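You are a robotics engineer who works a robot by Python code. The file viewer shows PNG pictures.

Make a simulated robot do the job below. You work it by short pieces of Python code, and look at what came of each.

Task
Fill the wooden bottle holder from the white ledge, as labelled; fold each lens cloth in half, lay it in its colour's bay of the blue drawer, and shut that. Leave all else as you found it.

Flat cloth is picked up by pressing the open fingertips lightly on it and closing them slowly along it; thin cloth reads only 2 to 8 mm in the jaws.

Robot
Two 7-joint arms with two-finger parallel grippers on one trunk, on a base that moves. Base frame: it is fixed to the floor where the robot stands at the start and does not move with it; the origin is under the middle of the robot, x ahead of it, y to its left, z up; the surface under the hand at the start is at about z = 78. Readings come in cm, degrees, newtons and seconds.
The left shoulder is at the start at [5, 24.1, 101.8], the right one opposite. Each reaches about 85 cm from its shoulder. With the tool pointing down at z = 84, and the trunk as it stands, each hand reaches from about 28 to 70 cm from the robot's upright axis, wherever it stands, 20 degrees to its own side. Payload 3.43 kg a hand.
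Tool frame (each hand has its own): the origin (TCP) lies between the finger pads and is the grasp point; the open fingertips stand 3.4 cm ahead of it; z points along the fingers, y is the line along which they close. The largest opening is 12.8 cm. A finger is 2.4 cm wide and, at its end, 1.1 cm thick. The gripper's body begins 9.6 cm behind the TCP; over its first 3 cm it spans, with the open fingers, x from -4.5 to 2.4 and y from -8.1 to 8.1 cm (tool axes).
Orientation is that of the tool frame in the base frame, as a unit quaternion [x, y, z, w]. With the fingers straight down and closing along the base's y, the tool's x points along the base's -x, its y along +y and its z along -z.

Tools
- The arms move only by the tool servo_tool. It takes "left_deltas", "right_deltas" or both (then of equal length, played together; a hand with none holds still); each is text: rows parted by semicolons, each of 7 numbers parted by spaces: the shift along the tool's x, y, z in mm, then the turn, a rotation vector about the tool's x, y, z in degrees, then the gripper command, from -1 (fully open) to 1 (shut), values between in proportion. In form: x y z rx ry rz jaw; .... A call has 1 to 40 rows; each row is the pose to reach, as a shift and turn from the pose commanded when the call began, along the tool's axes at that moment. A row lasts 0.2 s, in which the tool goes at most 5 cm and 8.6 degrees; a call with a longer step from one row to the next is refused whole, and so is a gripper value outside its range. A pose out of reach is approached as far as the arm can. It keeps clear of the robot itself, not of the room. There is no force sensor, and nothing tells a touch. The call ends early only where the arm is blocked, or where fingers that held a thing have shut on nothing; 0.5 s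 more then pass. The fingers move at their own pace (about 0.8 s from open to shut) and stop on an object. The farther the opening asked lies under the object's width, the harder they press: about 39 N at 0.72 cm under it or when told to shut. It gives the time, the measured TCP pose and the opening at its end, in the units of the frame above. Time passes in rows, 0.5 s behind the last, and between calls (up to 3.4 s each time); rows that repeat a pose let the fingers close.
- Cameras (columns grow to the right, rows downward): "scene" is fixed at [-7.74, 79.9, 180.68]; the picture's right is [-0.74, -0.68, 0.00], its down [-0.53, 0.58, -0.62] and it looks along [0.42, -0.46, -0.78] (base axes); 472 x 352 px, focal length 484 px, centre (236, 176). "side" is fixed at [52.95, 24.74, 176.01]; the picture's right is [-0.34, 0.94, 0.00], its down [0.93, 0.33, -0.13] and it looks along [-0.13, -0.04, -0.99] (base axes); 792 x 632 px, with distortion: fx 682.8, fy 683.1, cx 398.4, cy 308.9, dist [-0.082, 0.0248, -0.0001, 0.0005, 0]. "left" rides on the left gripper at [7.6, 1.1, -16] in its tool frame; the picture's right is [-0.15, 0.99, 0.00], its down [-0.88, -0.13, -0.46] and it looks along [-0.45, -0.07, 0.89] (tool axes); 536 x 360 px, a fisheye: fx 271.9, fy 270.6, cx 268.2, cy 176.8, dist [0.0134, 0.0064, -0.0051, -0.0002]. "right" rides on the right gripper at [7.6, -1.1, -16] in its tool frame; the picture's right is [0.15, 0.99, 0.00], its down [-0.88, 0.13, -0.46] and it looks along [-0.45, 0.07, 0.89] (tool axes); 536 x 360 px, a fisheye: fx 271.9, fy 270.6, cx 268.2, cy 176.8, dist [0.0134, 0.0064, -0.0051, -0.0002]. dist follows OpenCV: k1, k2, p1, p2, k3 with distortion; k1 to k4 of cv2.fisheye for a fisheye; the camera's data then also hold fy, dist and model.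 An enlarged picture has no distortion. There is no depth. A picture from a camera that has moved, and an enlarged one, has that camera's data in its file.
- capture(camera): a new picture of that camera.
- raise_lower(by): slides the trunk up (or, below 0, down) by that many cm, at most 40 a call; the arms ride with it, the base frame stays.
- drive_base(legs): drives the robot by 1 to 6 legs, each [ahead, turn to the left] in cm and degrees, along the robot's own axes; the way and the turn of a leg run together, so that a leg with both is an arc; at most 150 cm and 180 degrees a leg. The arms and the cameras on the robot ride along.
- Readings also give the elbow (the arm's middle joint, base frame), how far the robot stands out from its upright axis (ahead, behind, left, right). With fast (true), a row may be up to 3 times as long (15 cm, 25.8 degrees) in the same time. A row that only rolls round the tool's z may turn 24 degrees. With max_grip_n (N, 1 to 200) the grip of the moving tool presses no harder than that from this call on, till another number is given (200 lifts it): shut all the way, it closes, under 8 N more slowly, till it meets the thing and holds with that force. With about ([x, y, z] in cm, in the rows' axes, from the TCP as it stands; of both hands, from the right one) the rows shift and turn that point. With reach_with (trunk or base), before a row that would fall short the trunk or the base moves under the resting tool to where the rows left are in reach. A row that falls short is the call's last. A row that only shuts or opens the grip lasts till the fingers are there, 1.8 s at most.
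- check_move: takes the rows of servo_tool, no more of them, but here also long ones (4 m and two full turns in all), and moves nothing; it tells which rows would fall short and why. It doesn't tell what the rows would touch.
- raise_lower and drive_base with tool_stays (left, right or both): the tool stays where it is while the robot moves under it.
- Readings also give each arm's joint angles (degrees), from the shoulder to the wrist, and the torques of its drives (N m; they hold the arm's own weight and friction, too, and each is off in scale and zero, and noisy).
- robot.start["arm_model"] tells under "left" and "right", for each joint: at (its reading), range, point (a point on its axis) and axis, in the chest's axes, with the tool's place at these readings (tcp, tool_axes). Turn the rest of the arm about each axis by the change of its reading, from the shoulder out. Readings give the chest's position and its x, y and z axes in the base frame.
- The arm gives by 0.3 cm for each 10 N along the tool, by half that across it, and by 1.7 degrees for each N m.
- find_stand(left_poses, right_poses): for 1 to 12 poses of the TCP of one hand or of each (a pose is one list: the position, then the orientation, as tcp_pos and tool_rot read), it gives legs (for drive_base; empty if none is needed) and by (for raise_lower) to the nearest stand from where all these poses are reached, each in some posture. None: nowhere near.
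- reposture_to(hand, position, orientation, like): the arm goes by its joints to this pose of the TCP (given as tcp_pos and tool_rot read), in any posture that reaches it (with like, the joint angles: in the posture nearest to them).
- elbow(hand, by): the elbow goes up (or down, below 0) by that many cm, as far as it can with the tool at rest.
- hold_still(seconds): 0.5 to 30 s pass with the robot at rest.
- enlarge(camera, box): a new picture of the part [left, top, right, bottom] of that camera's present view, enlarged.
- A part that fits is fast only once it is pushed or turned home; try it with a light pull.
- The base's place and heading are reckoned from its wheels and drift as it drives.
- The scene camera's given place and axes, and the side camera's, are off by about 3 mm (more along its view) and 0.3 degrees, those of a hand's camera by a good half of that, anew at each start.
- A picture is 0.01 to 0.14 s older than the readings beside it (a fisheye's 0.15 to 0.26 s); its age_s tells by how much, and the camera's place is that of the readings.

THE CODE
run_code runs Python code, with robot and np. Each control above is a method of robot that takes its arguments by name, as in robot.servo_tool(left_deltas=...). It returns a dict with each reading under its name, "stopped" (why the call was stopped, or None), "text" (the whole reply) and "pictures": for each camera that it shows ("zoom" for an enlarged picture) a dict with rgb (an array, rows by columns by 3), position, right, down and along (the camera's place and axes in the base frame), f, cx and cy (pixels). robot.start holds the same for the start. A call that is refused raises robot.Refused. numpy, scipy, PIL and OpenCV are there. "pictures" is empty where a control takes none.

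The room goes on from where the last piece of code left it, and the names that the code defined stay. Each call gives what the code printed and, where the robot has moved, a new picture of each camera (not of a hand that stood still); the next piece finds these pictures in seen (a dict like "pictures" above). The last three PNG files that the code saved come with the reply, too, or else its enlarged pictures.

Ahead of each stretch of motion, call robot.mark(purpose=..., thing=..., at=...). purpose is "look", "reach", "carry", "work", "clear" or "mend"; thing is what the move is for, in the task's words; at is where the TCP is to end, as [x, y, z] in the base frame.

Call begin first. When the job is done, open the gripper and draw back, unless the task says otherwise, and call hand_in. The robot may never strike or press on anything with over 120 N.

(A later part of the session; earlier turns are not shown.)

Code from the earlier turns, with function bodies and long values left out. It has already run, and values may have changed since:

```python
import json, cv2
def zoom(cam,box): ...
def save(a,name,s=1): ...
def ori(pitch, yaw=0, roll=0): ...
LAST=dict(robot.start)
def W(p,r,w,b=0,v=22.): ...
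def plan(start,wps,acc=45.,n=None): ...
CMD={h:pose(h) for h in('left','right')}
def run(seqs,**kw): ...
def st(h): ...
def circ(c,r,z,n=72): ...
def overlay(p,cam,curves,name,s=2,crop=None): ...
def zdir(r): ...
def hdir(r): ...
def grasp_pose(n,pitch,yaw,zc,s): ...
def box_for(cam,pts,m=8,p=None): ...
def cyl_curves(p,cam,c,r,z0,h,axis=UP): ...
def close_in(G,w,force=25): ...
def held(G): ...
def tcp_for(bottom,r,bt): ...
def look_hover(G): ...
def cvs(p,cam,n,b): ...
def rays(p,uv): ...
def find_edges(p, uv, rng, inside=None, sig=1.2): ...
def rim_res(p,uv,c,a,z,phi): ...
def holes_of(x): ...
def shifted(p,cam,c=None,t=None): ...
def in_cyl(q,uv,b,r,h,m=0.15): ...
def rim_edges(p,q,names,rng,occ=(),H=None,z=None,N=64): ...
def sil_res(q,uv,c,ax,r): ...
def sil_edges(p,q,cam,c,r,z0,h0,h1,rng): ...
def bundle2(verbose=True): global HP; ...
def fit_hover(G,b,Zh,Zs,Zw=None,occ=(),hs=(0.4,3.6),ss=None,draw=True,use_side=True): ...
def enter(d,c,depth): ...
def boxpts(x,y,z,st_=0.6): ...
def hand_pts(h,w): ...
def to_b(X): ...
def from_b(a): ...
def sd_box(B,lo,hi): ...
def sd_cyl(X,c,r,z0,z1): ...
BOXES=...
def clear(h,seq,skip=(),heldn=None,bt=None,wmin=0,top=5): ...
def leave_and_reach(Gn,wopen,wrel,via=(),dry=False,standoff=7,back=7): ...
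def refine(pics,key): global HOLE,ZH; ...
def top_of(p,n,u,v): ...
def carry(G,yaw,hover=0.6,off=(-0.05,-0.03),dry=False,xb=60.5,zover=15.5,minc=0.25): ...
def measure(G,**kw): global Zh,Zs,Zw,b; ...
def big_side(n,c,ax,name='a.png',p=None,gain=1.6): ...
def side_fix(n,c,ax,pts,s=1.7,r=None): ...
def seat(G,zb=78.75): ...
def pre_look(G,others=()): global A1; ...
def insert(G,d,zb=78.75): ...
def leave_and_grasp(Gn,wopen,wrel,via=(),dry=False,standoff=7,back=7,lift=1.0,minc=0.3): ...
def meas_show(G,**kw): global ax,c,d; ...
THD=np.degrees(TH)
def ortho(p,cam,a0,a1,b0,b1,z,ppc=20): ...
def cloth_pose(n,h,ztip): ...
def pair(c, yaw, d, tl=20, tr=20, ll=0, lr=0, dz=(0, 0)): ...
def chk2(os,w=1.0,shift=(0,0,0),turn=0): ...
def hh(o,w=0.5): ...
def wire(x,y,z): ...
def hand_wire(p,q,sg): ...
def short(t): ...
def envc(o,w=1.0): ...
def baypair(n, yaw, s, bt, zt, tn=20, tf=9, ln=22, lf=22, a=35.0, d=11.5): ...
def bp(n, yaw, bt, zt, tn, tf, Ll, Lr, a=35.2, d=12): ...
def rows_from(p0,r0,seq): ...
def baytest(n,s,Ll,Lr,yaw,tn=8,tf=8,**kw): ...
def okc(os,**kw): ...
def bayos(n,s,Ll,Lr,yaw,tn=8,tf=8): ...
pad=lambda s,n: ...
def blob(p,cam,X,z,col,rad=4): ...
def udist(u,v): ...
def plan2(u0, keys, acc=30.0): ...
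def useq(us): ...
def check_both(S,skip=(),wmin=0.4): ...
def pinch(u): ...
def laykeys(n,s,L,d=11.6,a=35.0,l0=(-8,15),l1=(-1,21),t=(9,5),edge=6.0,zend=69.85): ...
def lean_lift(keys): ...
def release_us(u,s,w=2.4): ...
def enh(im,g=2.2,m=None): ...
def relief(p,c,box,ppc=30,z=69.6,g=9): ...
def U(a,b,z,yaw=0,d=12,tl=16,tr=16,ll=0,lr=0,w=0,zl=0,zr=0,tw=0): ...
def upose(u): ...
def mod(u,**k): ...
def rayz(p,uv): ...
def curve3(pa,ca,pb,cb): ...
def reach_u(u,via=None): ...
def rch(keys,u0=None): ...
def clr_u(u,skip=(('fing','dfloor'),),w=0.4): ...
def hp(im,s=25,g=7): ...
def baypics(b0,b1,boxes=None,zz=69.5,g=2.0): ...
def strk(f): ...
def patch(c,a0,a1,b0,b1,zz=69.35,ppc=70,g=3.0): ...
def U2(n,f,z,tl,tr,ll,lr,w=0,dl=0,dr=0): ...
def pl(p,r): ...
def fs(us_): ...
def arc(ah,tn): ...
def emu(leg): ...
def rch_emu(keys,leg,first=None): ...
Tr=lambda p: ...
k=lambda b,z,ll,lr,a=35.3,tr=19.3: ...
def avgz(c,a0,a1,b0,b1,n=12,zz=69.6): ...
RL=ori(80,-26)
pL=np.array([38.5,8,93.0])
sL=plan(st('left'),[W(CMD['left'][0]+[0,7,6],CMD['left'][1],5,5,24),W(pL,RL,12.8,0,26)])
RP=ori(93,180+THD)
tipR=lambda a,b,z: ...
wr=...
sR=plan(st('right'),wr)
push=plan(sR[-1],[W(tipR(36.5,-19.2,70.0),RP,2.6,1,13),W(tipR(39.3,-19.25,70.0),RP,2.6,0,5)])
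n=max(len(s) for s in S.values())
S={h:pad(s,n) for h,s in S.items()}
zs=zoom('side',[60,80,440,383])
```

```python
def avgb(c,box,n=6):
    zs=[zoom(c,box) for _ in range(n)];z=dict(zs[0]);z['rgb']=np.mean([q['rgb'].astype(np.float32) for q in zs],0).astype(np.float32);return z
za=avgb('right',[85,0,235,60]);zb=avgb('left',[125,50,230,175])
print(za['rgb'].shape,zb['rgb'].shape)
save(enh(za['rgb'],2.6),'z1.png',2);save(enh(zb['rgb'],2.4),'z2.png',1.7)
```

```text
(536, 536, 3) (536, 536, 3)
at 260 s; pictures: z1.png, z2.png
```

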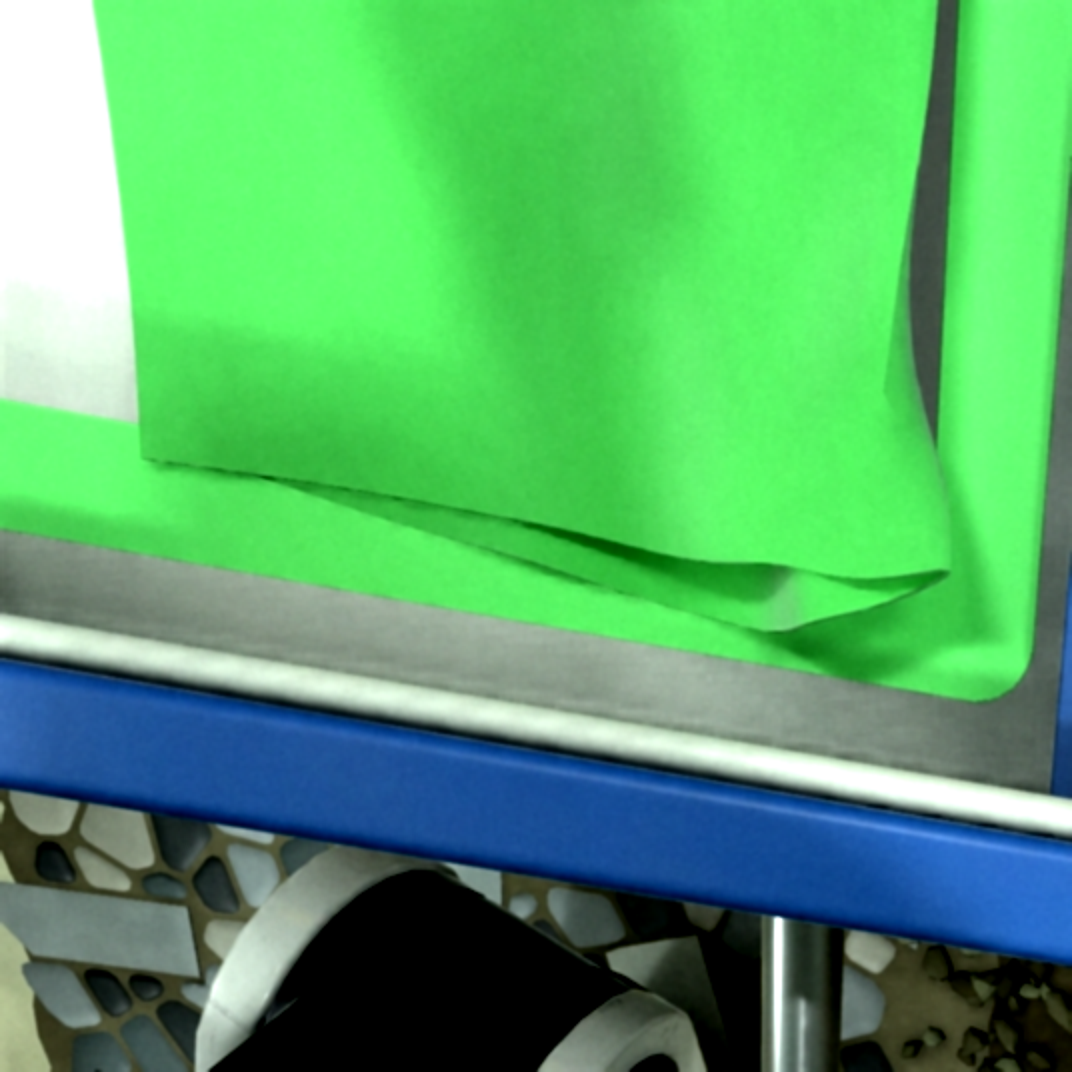

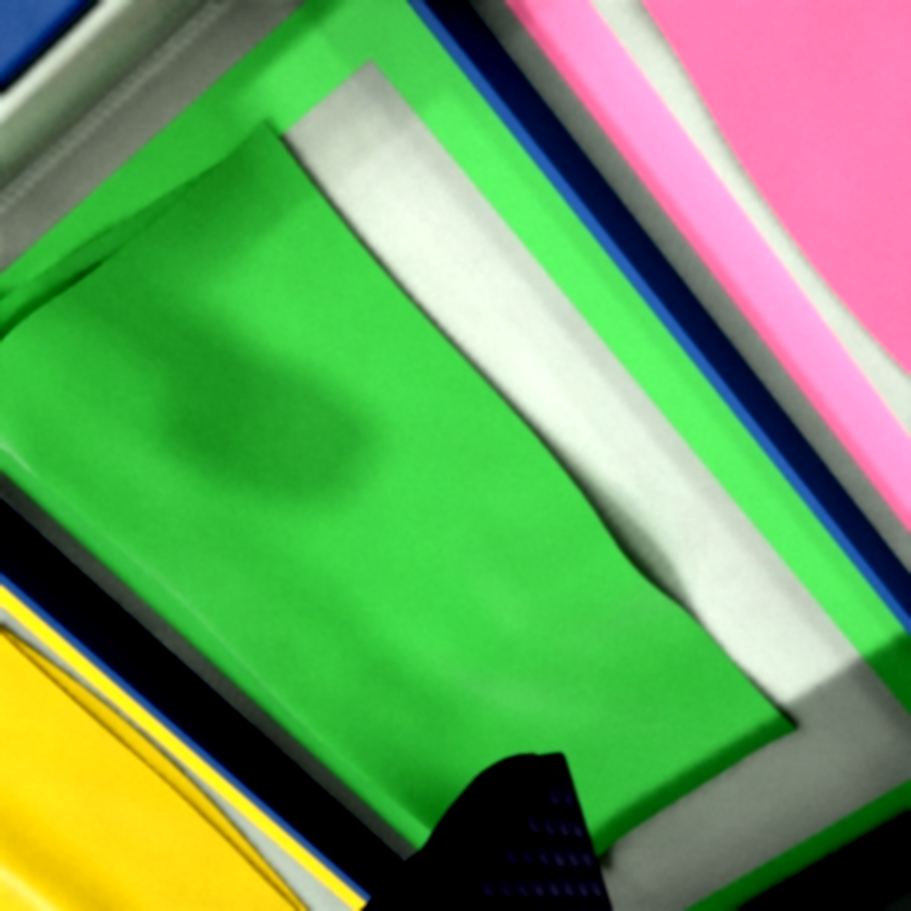

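```python
push=plan(st('right'),[W(tipR(19,-19.1,70.0),RP,2.6,1,5),W(tipR(37.0,-19.2,70.0),RP,2.6,1,12),W(tipR(40.0,-19.25,70.0),RP,2.6,0,3.5)])
robot.mark(purpose='work',thing='blue drawer',at=[float(x) for x in push[-1][0]])
r=run({'right':push})
print(LAST['right_joint torques'])
save(np.hstack([patch('right',37,49,-27,-11,zz=71.7,g=1.3,ppc=45),patch('side',37,49,-27,-11,zz=71.7,g=1.3,ppc=45)]),'o.png')
```

```text
t=263.3 | right p=[ 39.46 -19.86  73.24] err=[ 0.012  0.146 -0.155] ang=0.45 open=2.59 q=[65, 10, -87, 74, -115, 80, 40] chest 114.85 
[15.71, -2.37, 7.87, 1.01, -0.31, -0.52, -0.07]
at 263 s; pictures: scene, right, side, o.png
```

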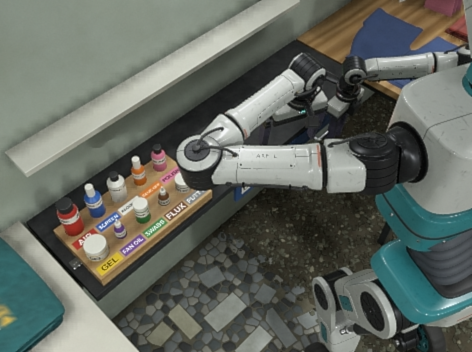

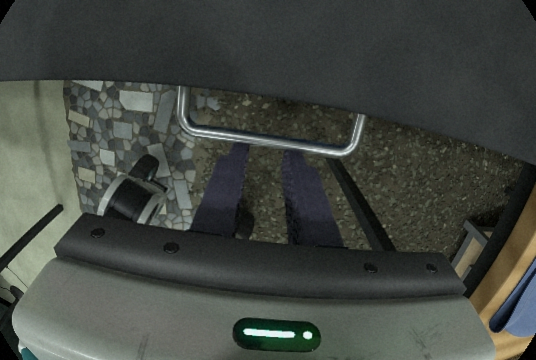

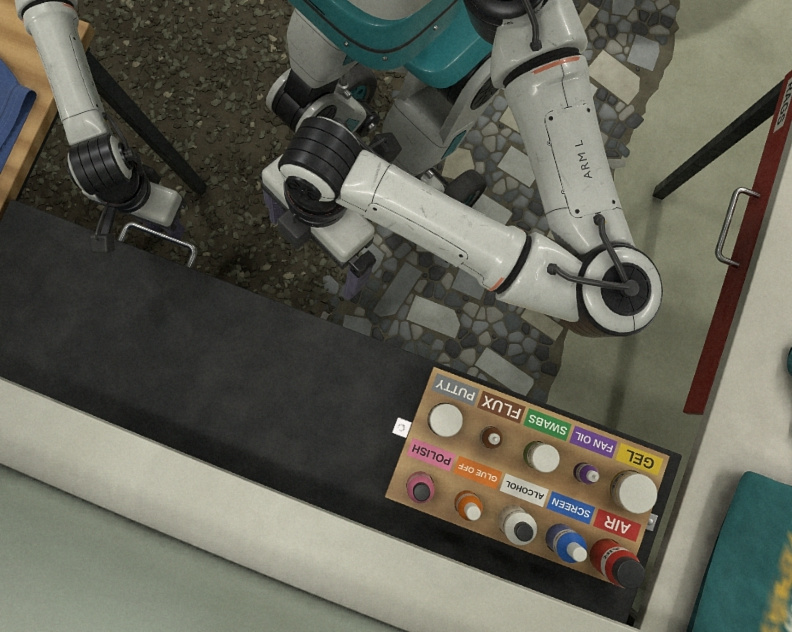

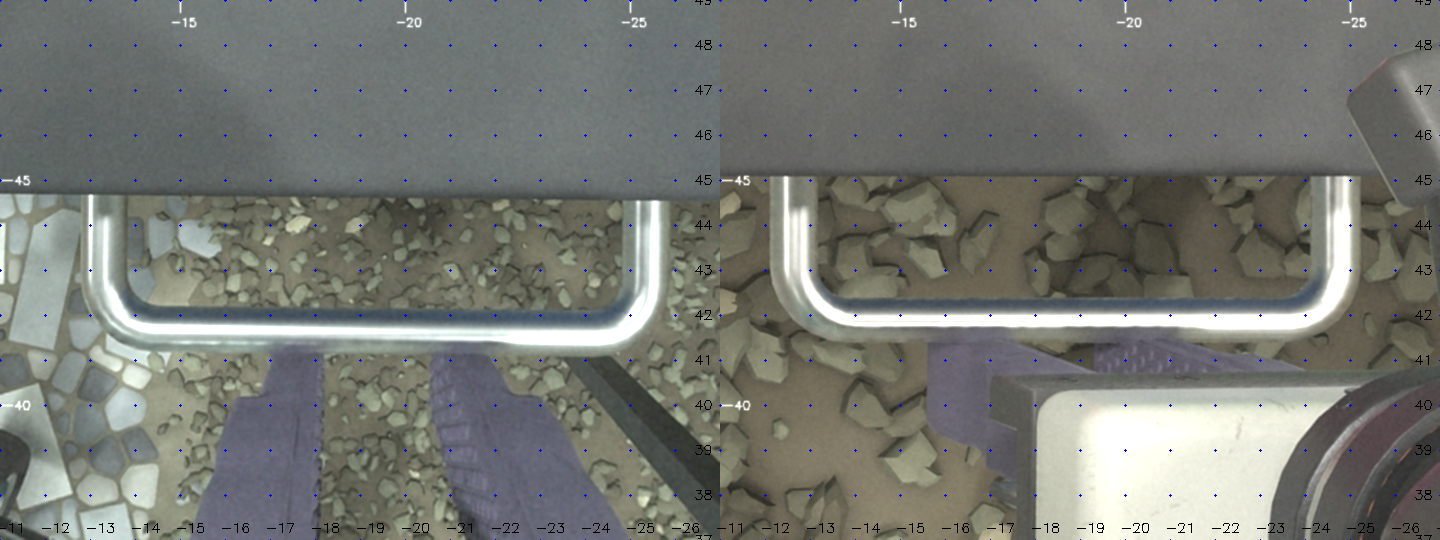

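```python
e=(tipR(40.35,-19.25,70.0),RP,2.6)
r=run({'right':[(tipR(40.2,-19.25,70.0),RP,2.6),e]})
print(LAST['right_joint torques'])
zz_=zoom('side',[105,205,215,290]);print('handle at side cam');save(patch('side',37,49,-27,-11,zz=71.7,g=1.3,ppc=45),'o.png')
RE=ori(95,180-20)
back=plan(st('right'),[W(tipR(37,-19.4,71),RP,2.6,2,12),W(tipR(33,-22,82),RP,8,4,22),W(np.array([30,-26,91.]),RE,12.8,0,22)])
print(robot.check_move(right_deltas=rows_from(*CMD['right'],back))['text'][:200]);clear('right',back,skip=['handle','dfront','dfloor','div1','div2','dR','dL'])
```

```text
t=263.9 | right p=[ 39.48 -19.86  73.25] err=[-0.318  0.153 -0.145] ang=0.70 open=2.59 q=[65, 10, -87, 74, -115, 80, 40] chest 114.86 
[18.39, -2.85, 9.41, 0.15, -1.44, -2.11, -0.06]
handle at side cam
every row is in reach
clearance [(('fing', 'bench'), (3.99, 0)), (('body', 'bench'), (6.31, 0)), (('cam', 'bench'), (11.07, 0)), (('fing', 'rtable'), (11.11, 10)), (('body', 'rtable'), (14.93, 0))]
at 264 s; pictures: scene, side, o.png
```

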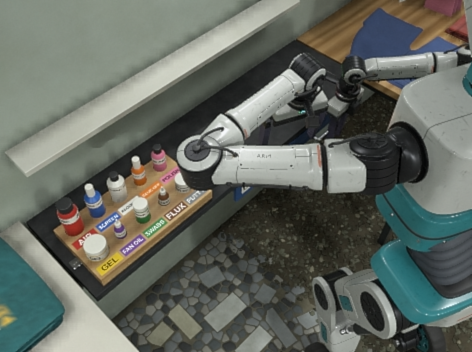

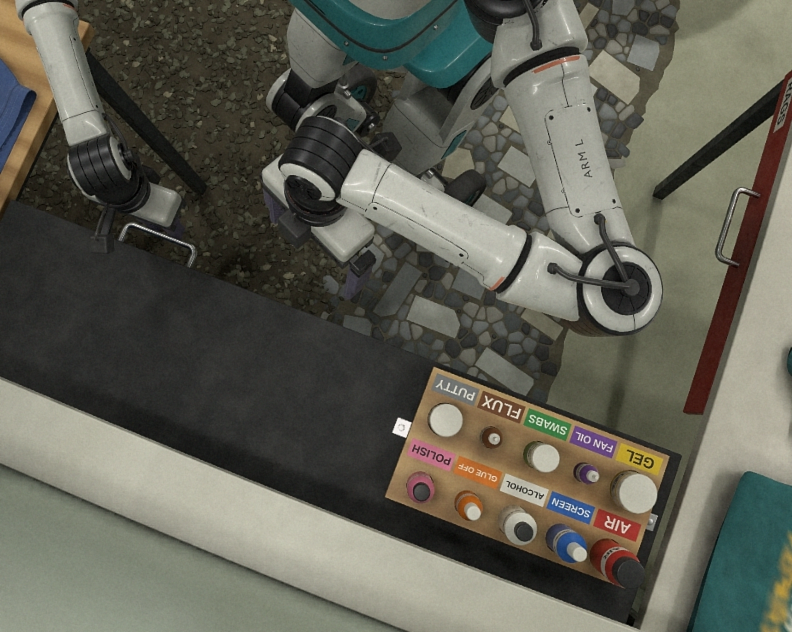

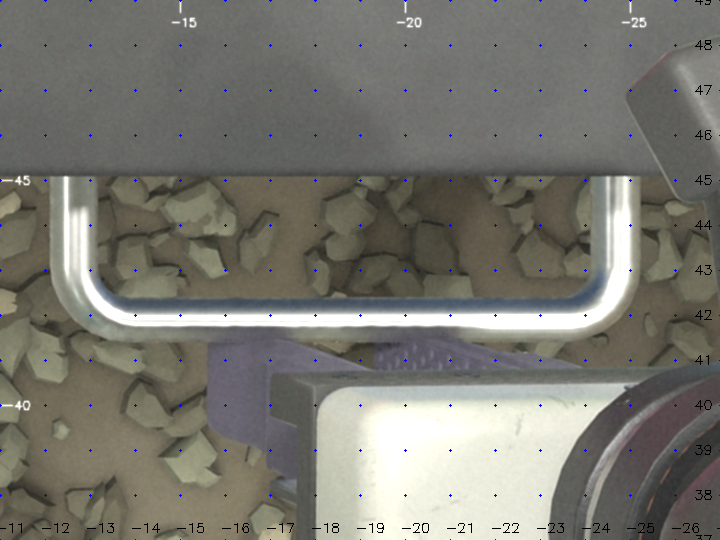

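```python
robot.mark(purpose='clear',thing='blue drawer',at=[30.,-26.,91.])
r=run({'right':back})
p0=robot.start['pictures'];p1={c:robot.capture(camera=c)['pictures'][c] for c in('side','scene')}
save(np.hstack([p0['side']['rgb'],p1['side']['rgb']]),'a.png')
save(np.hstack([p0['scene']['rgb'],p1['scene']['rgb']]),'b.png',1.6)
zh=zoom('side',[380,360,680,600]);zc=zoom('scene',[45,130,225,290])
save(np.hstack([zh['rgb'],cv2.resize(zc['rgb'],(847,632))]),'c.png')
```

```text
t=266.4 | right p=[ 30.08 -26.    90.85] err=[ 0.08  0.   -0.15] ang=0.32 open=12.60 q=[77, 32, -76, 111, -102, 98, 70] chest 114.85
at 266 s; pictures: scene, right, side, a.png, b.png, c.png
```

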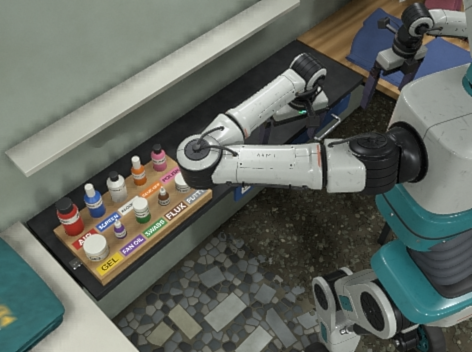

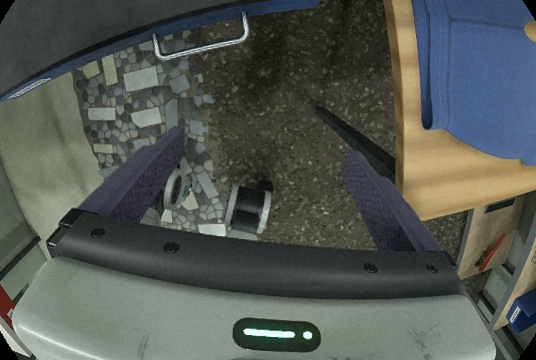

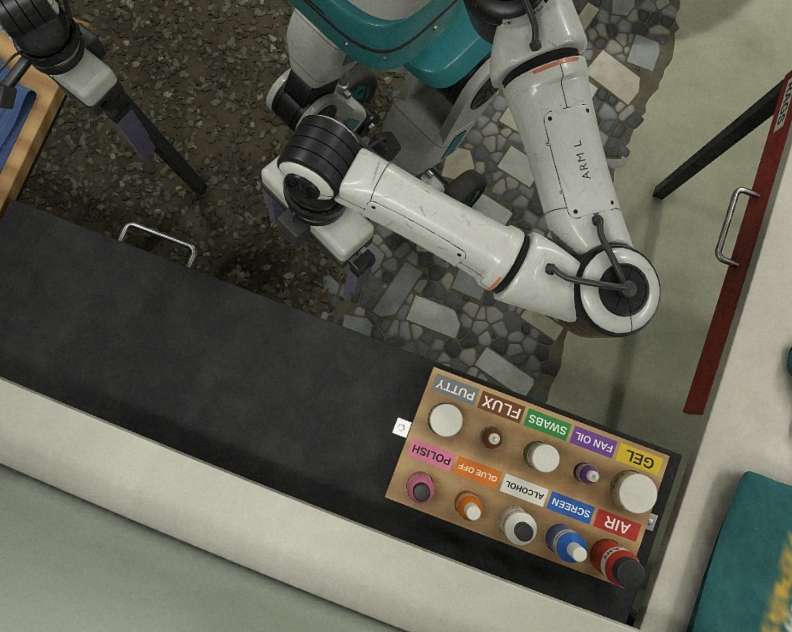

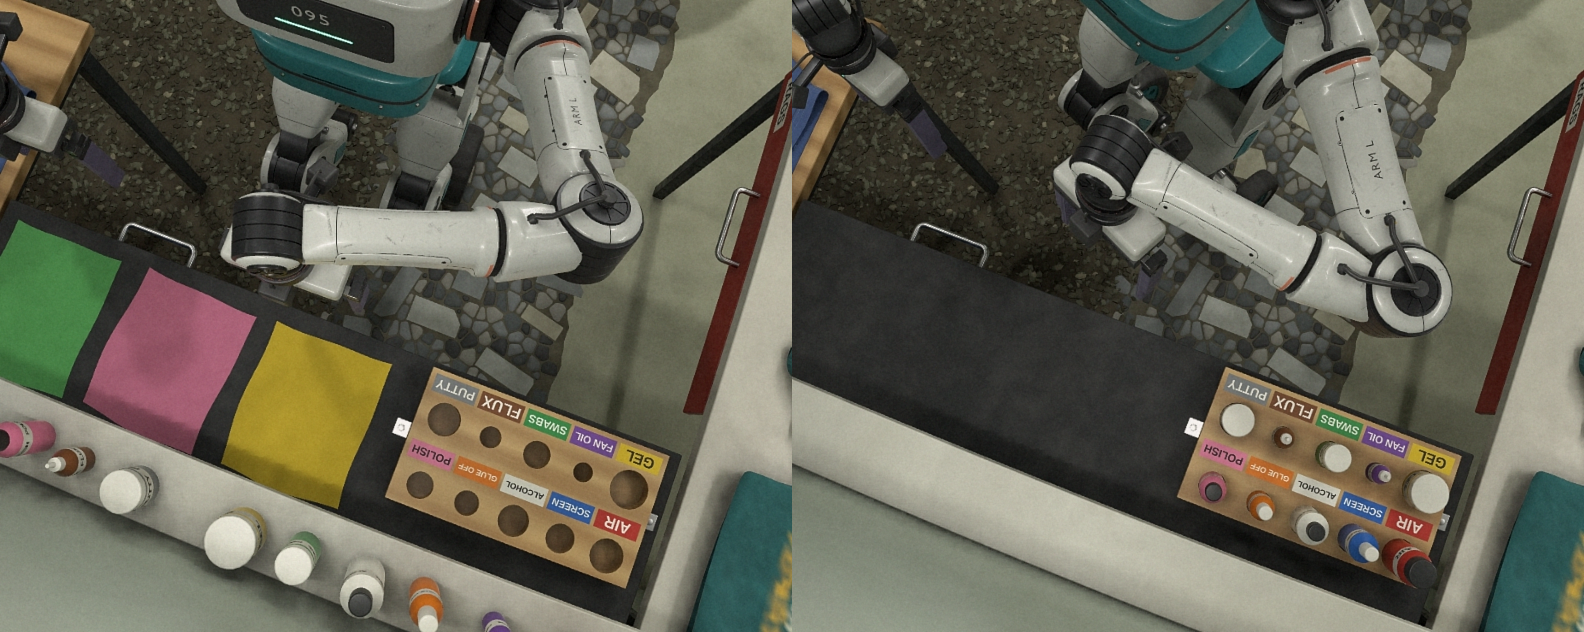

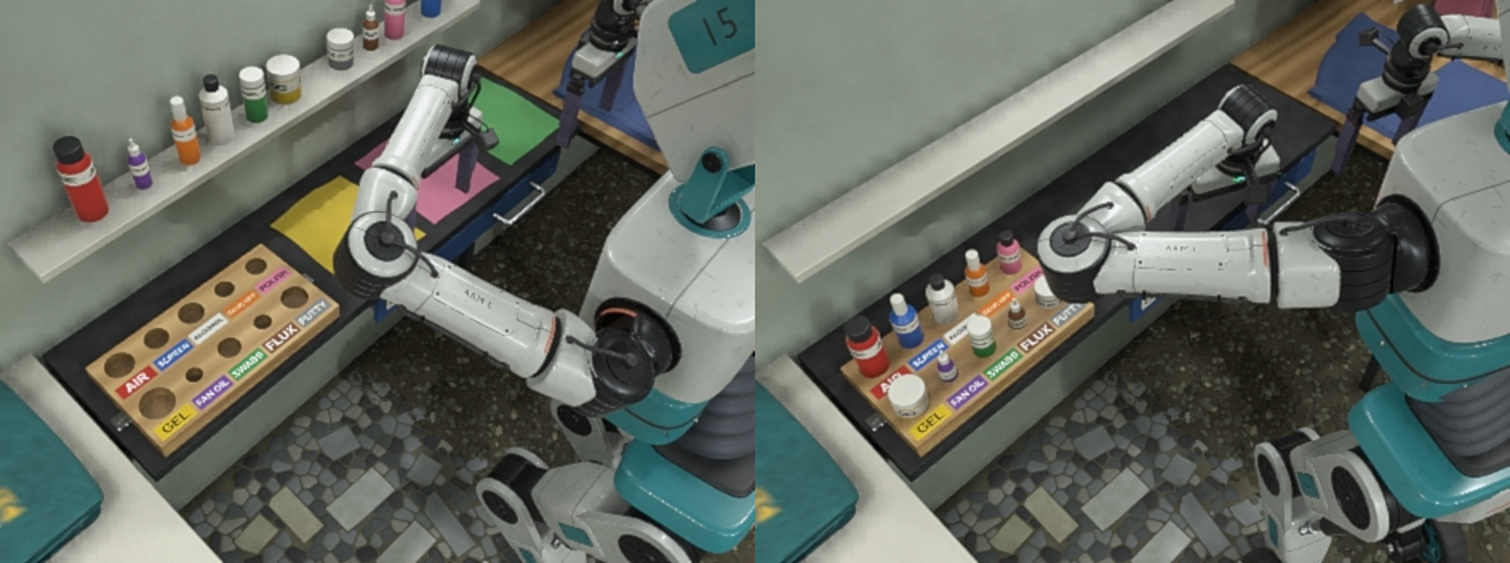

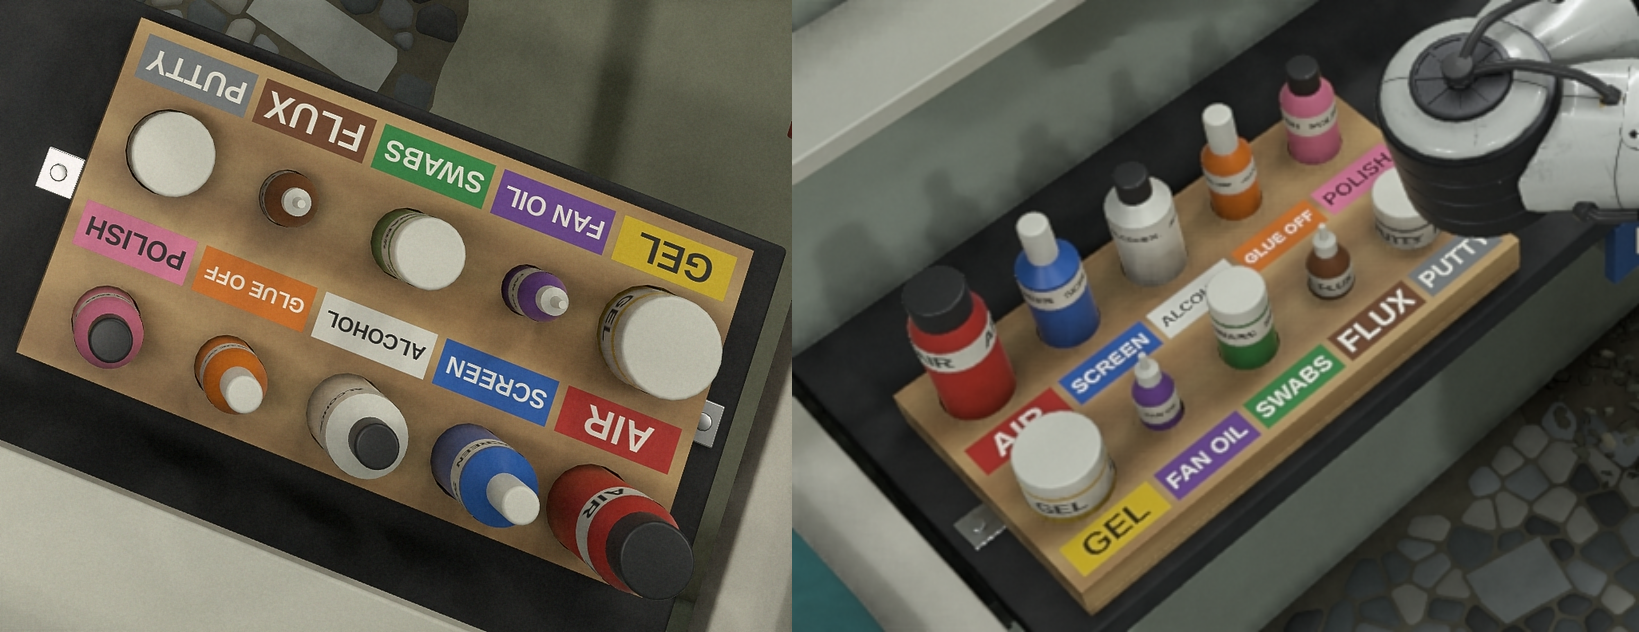

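Request:
hand_in()

```text
Handed in.
```

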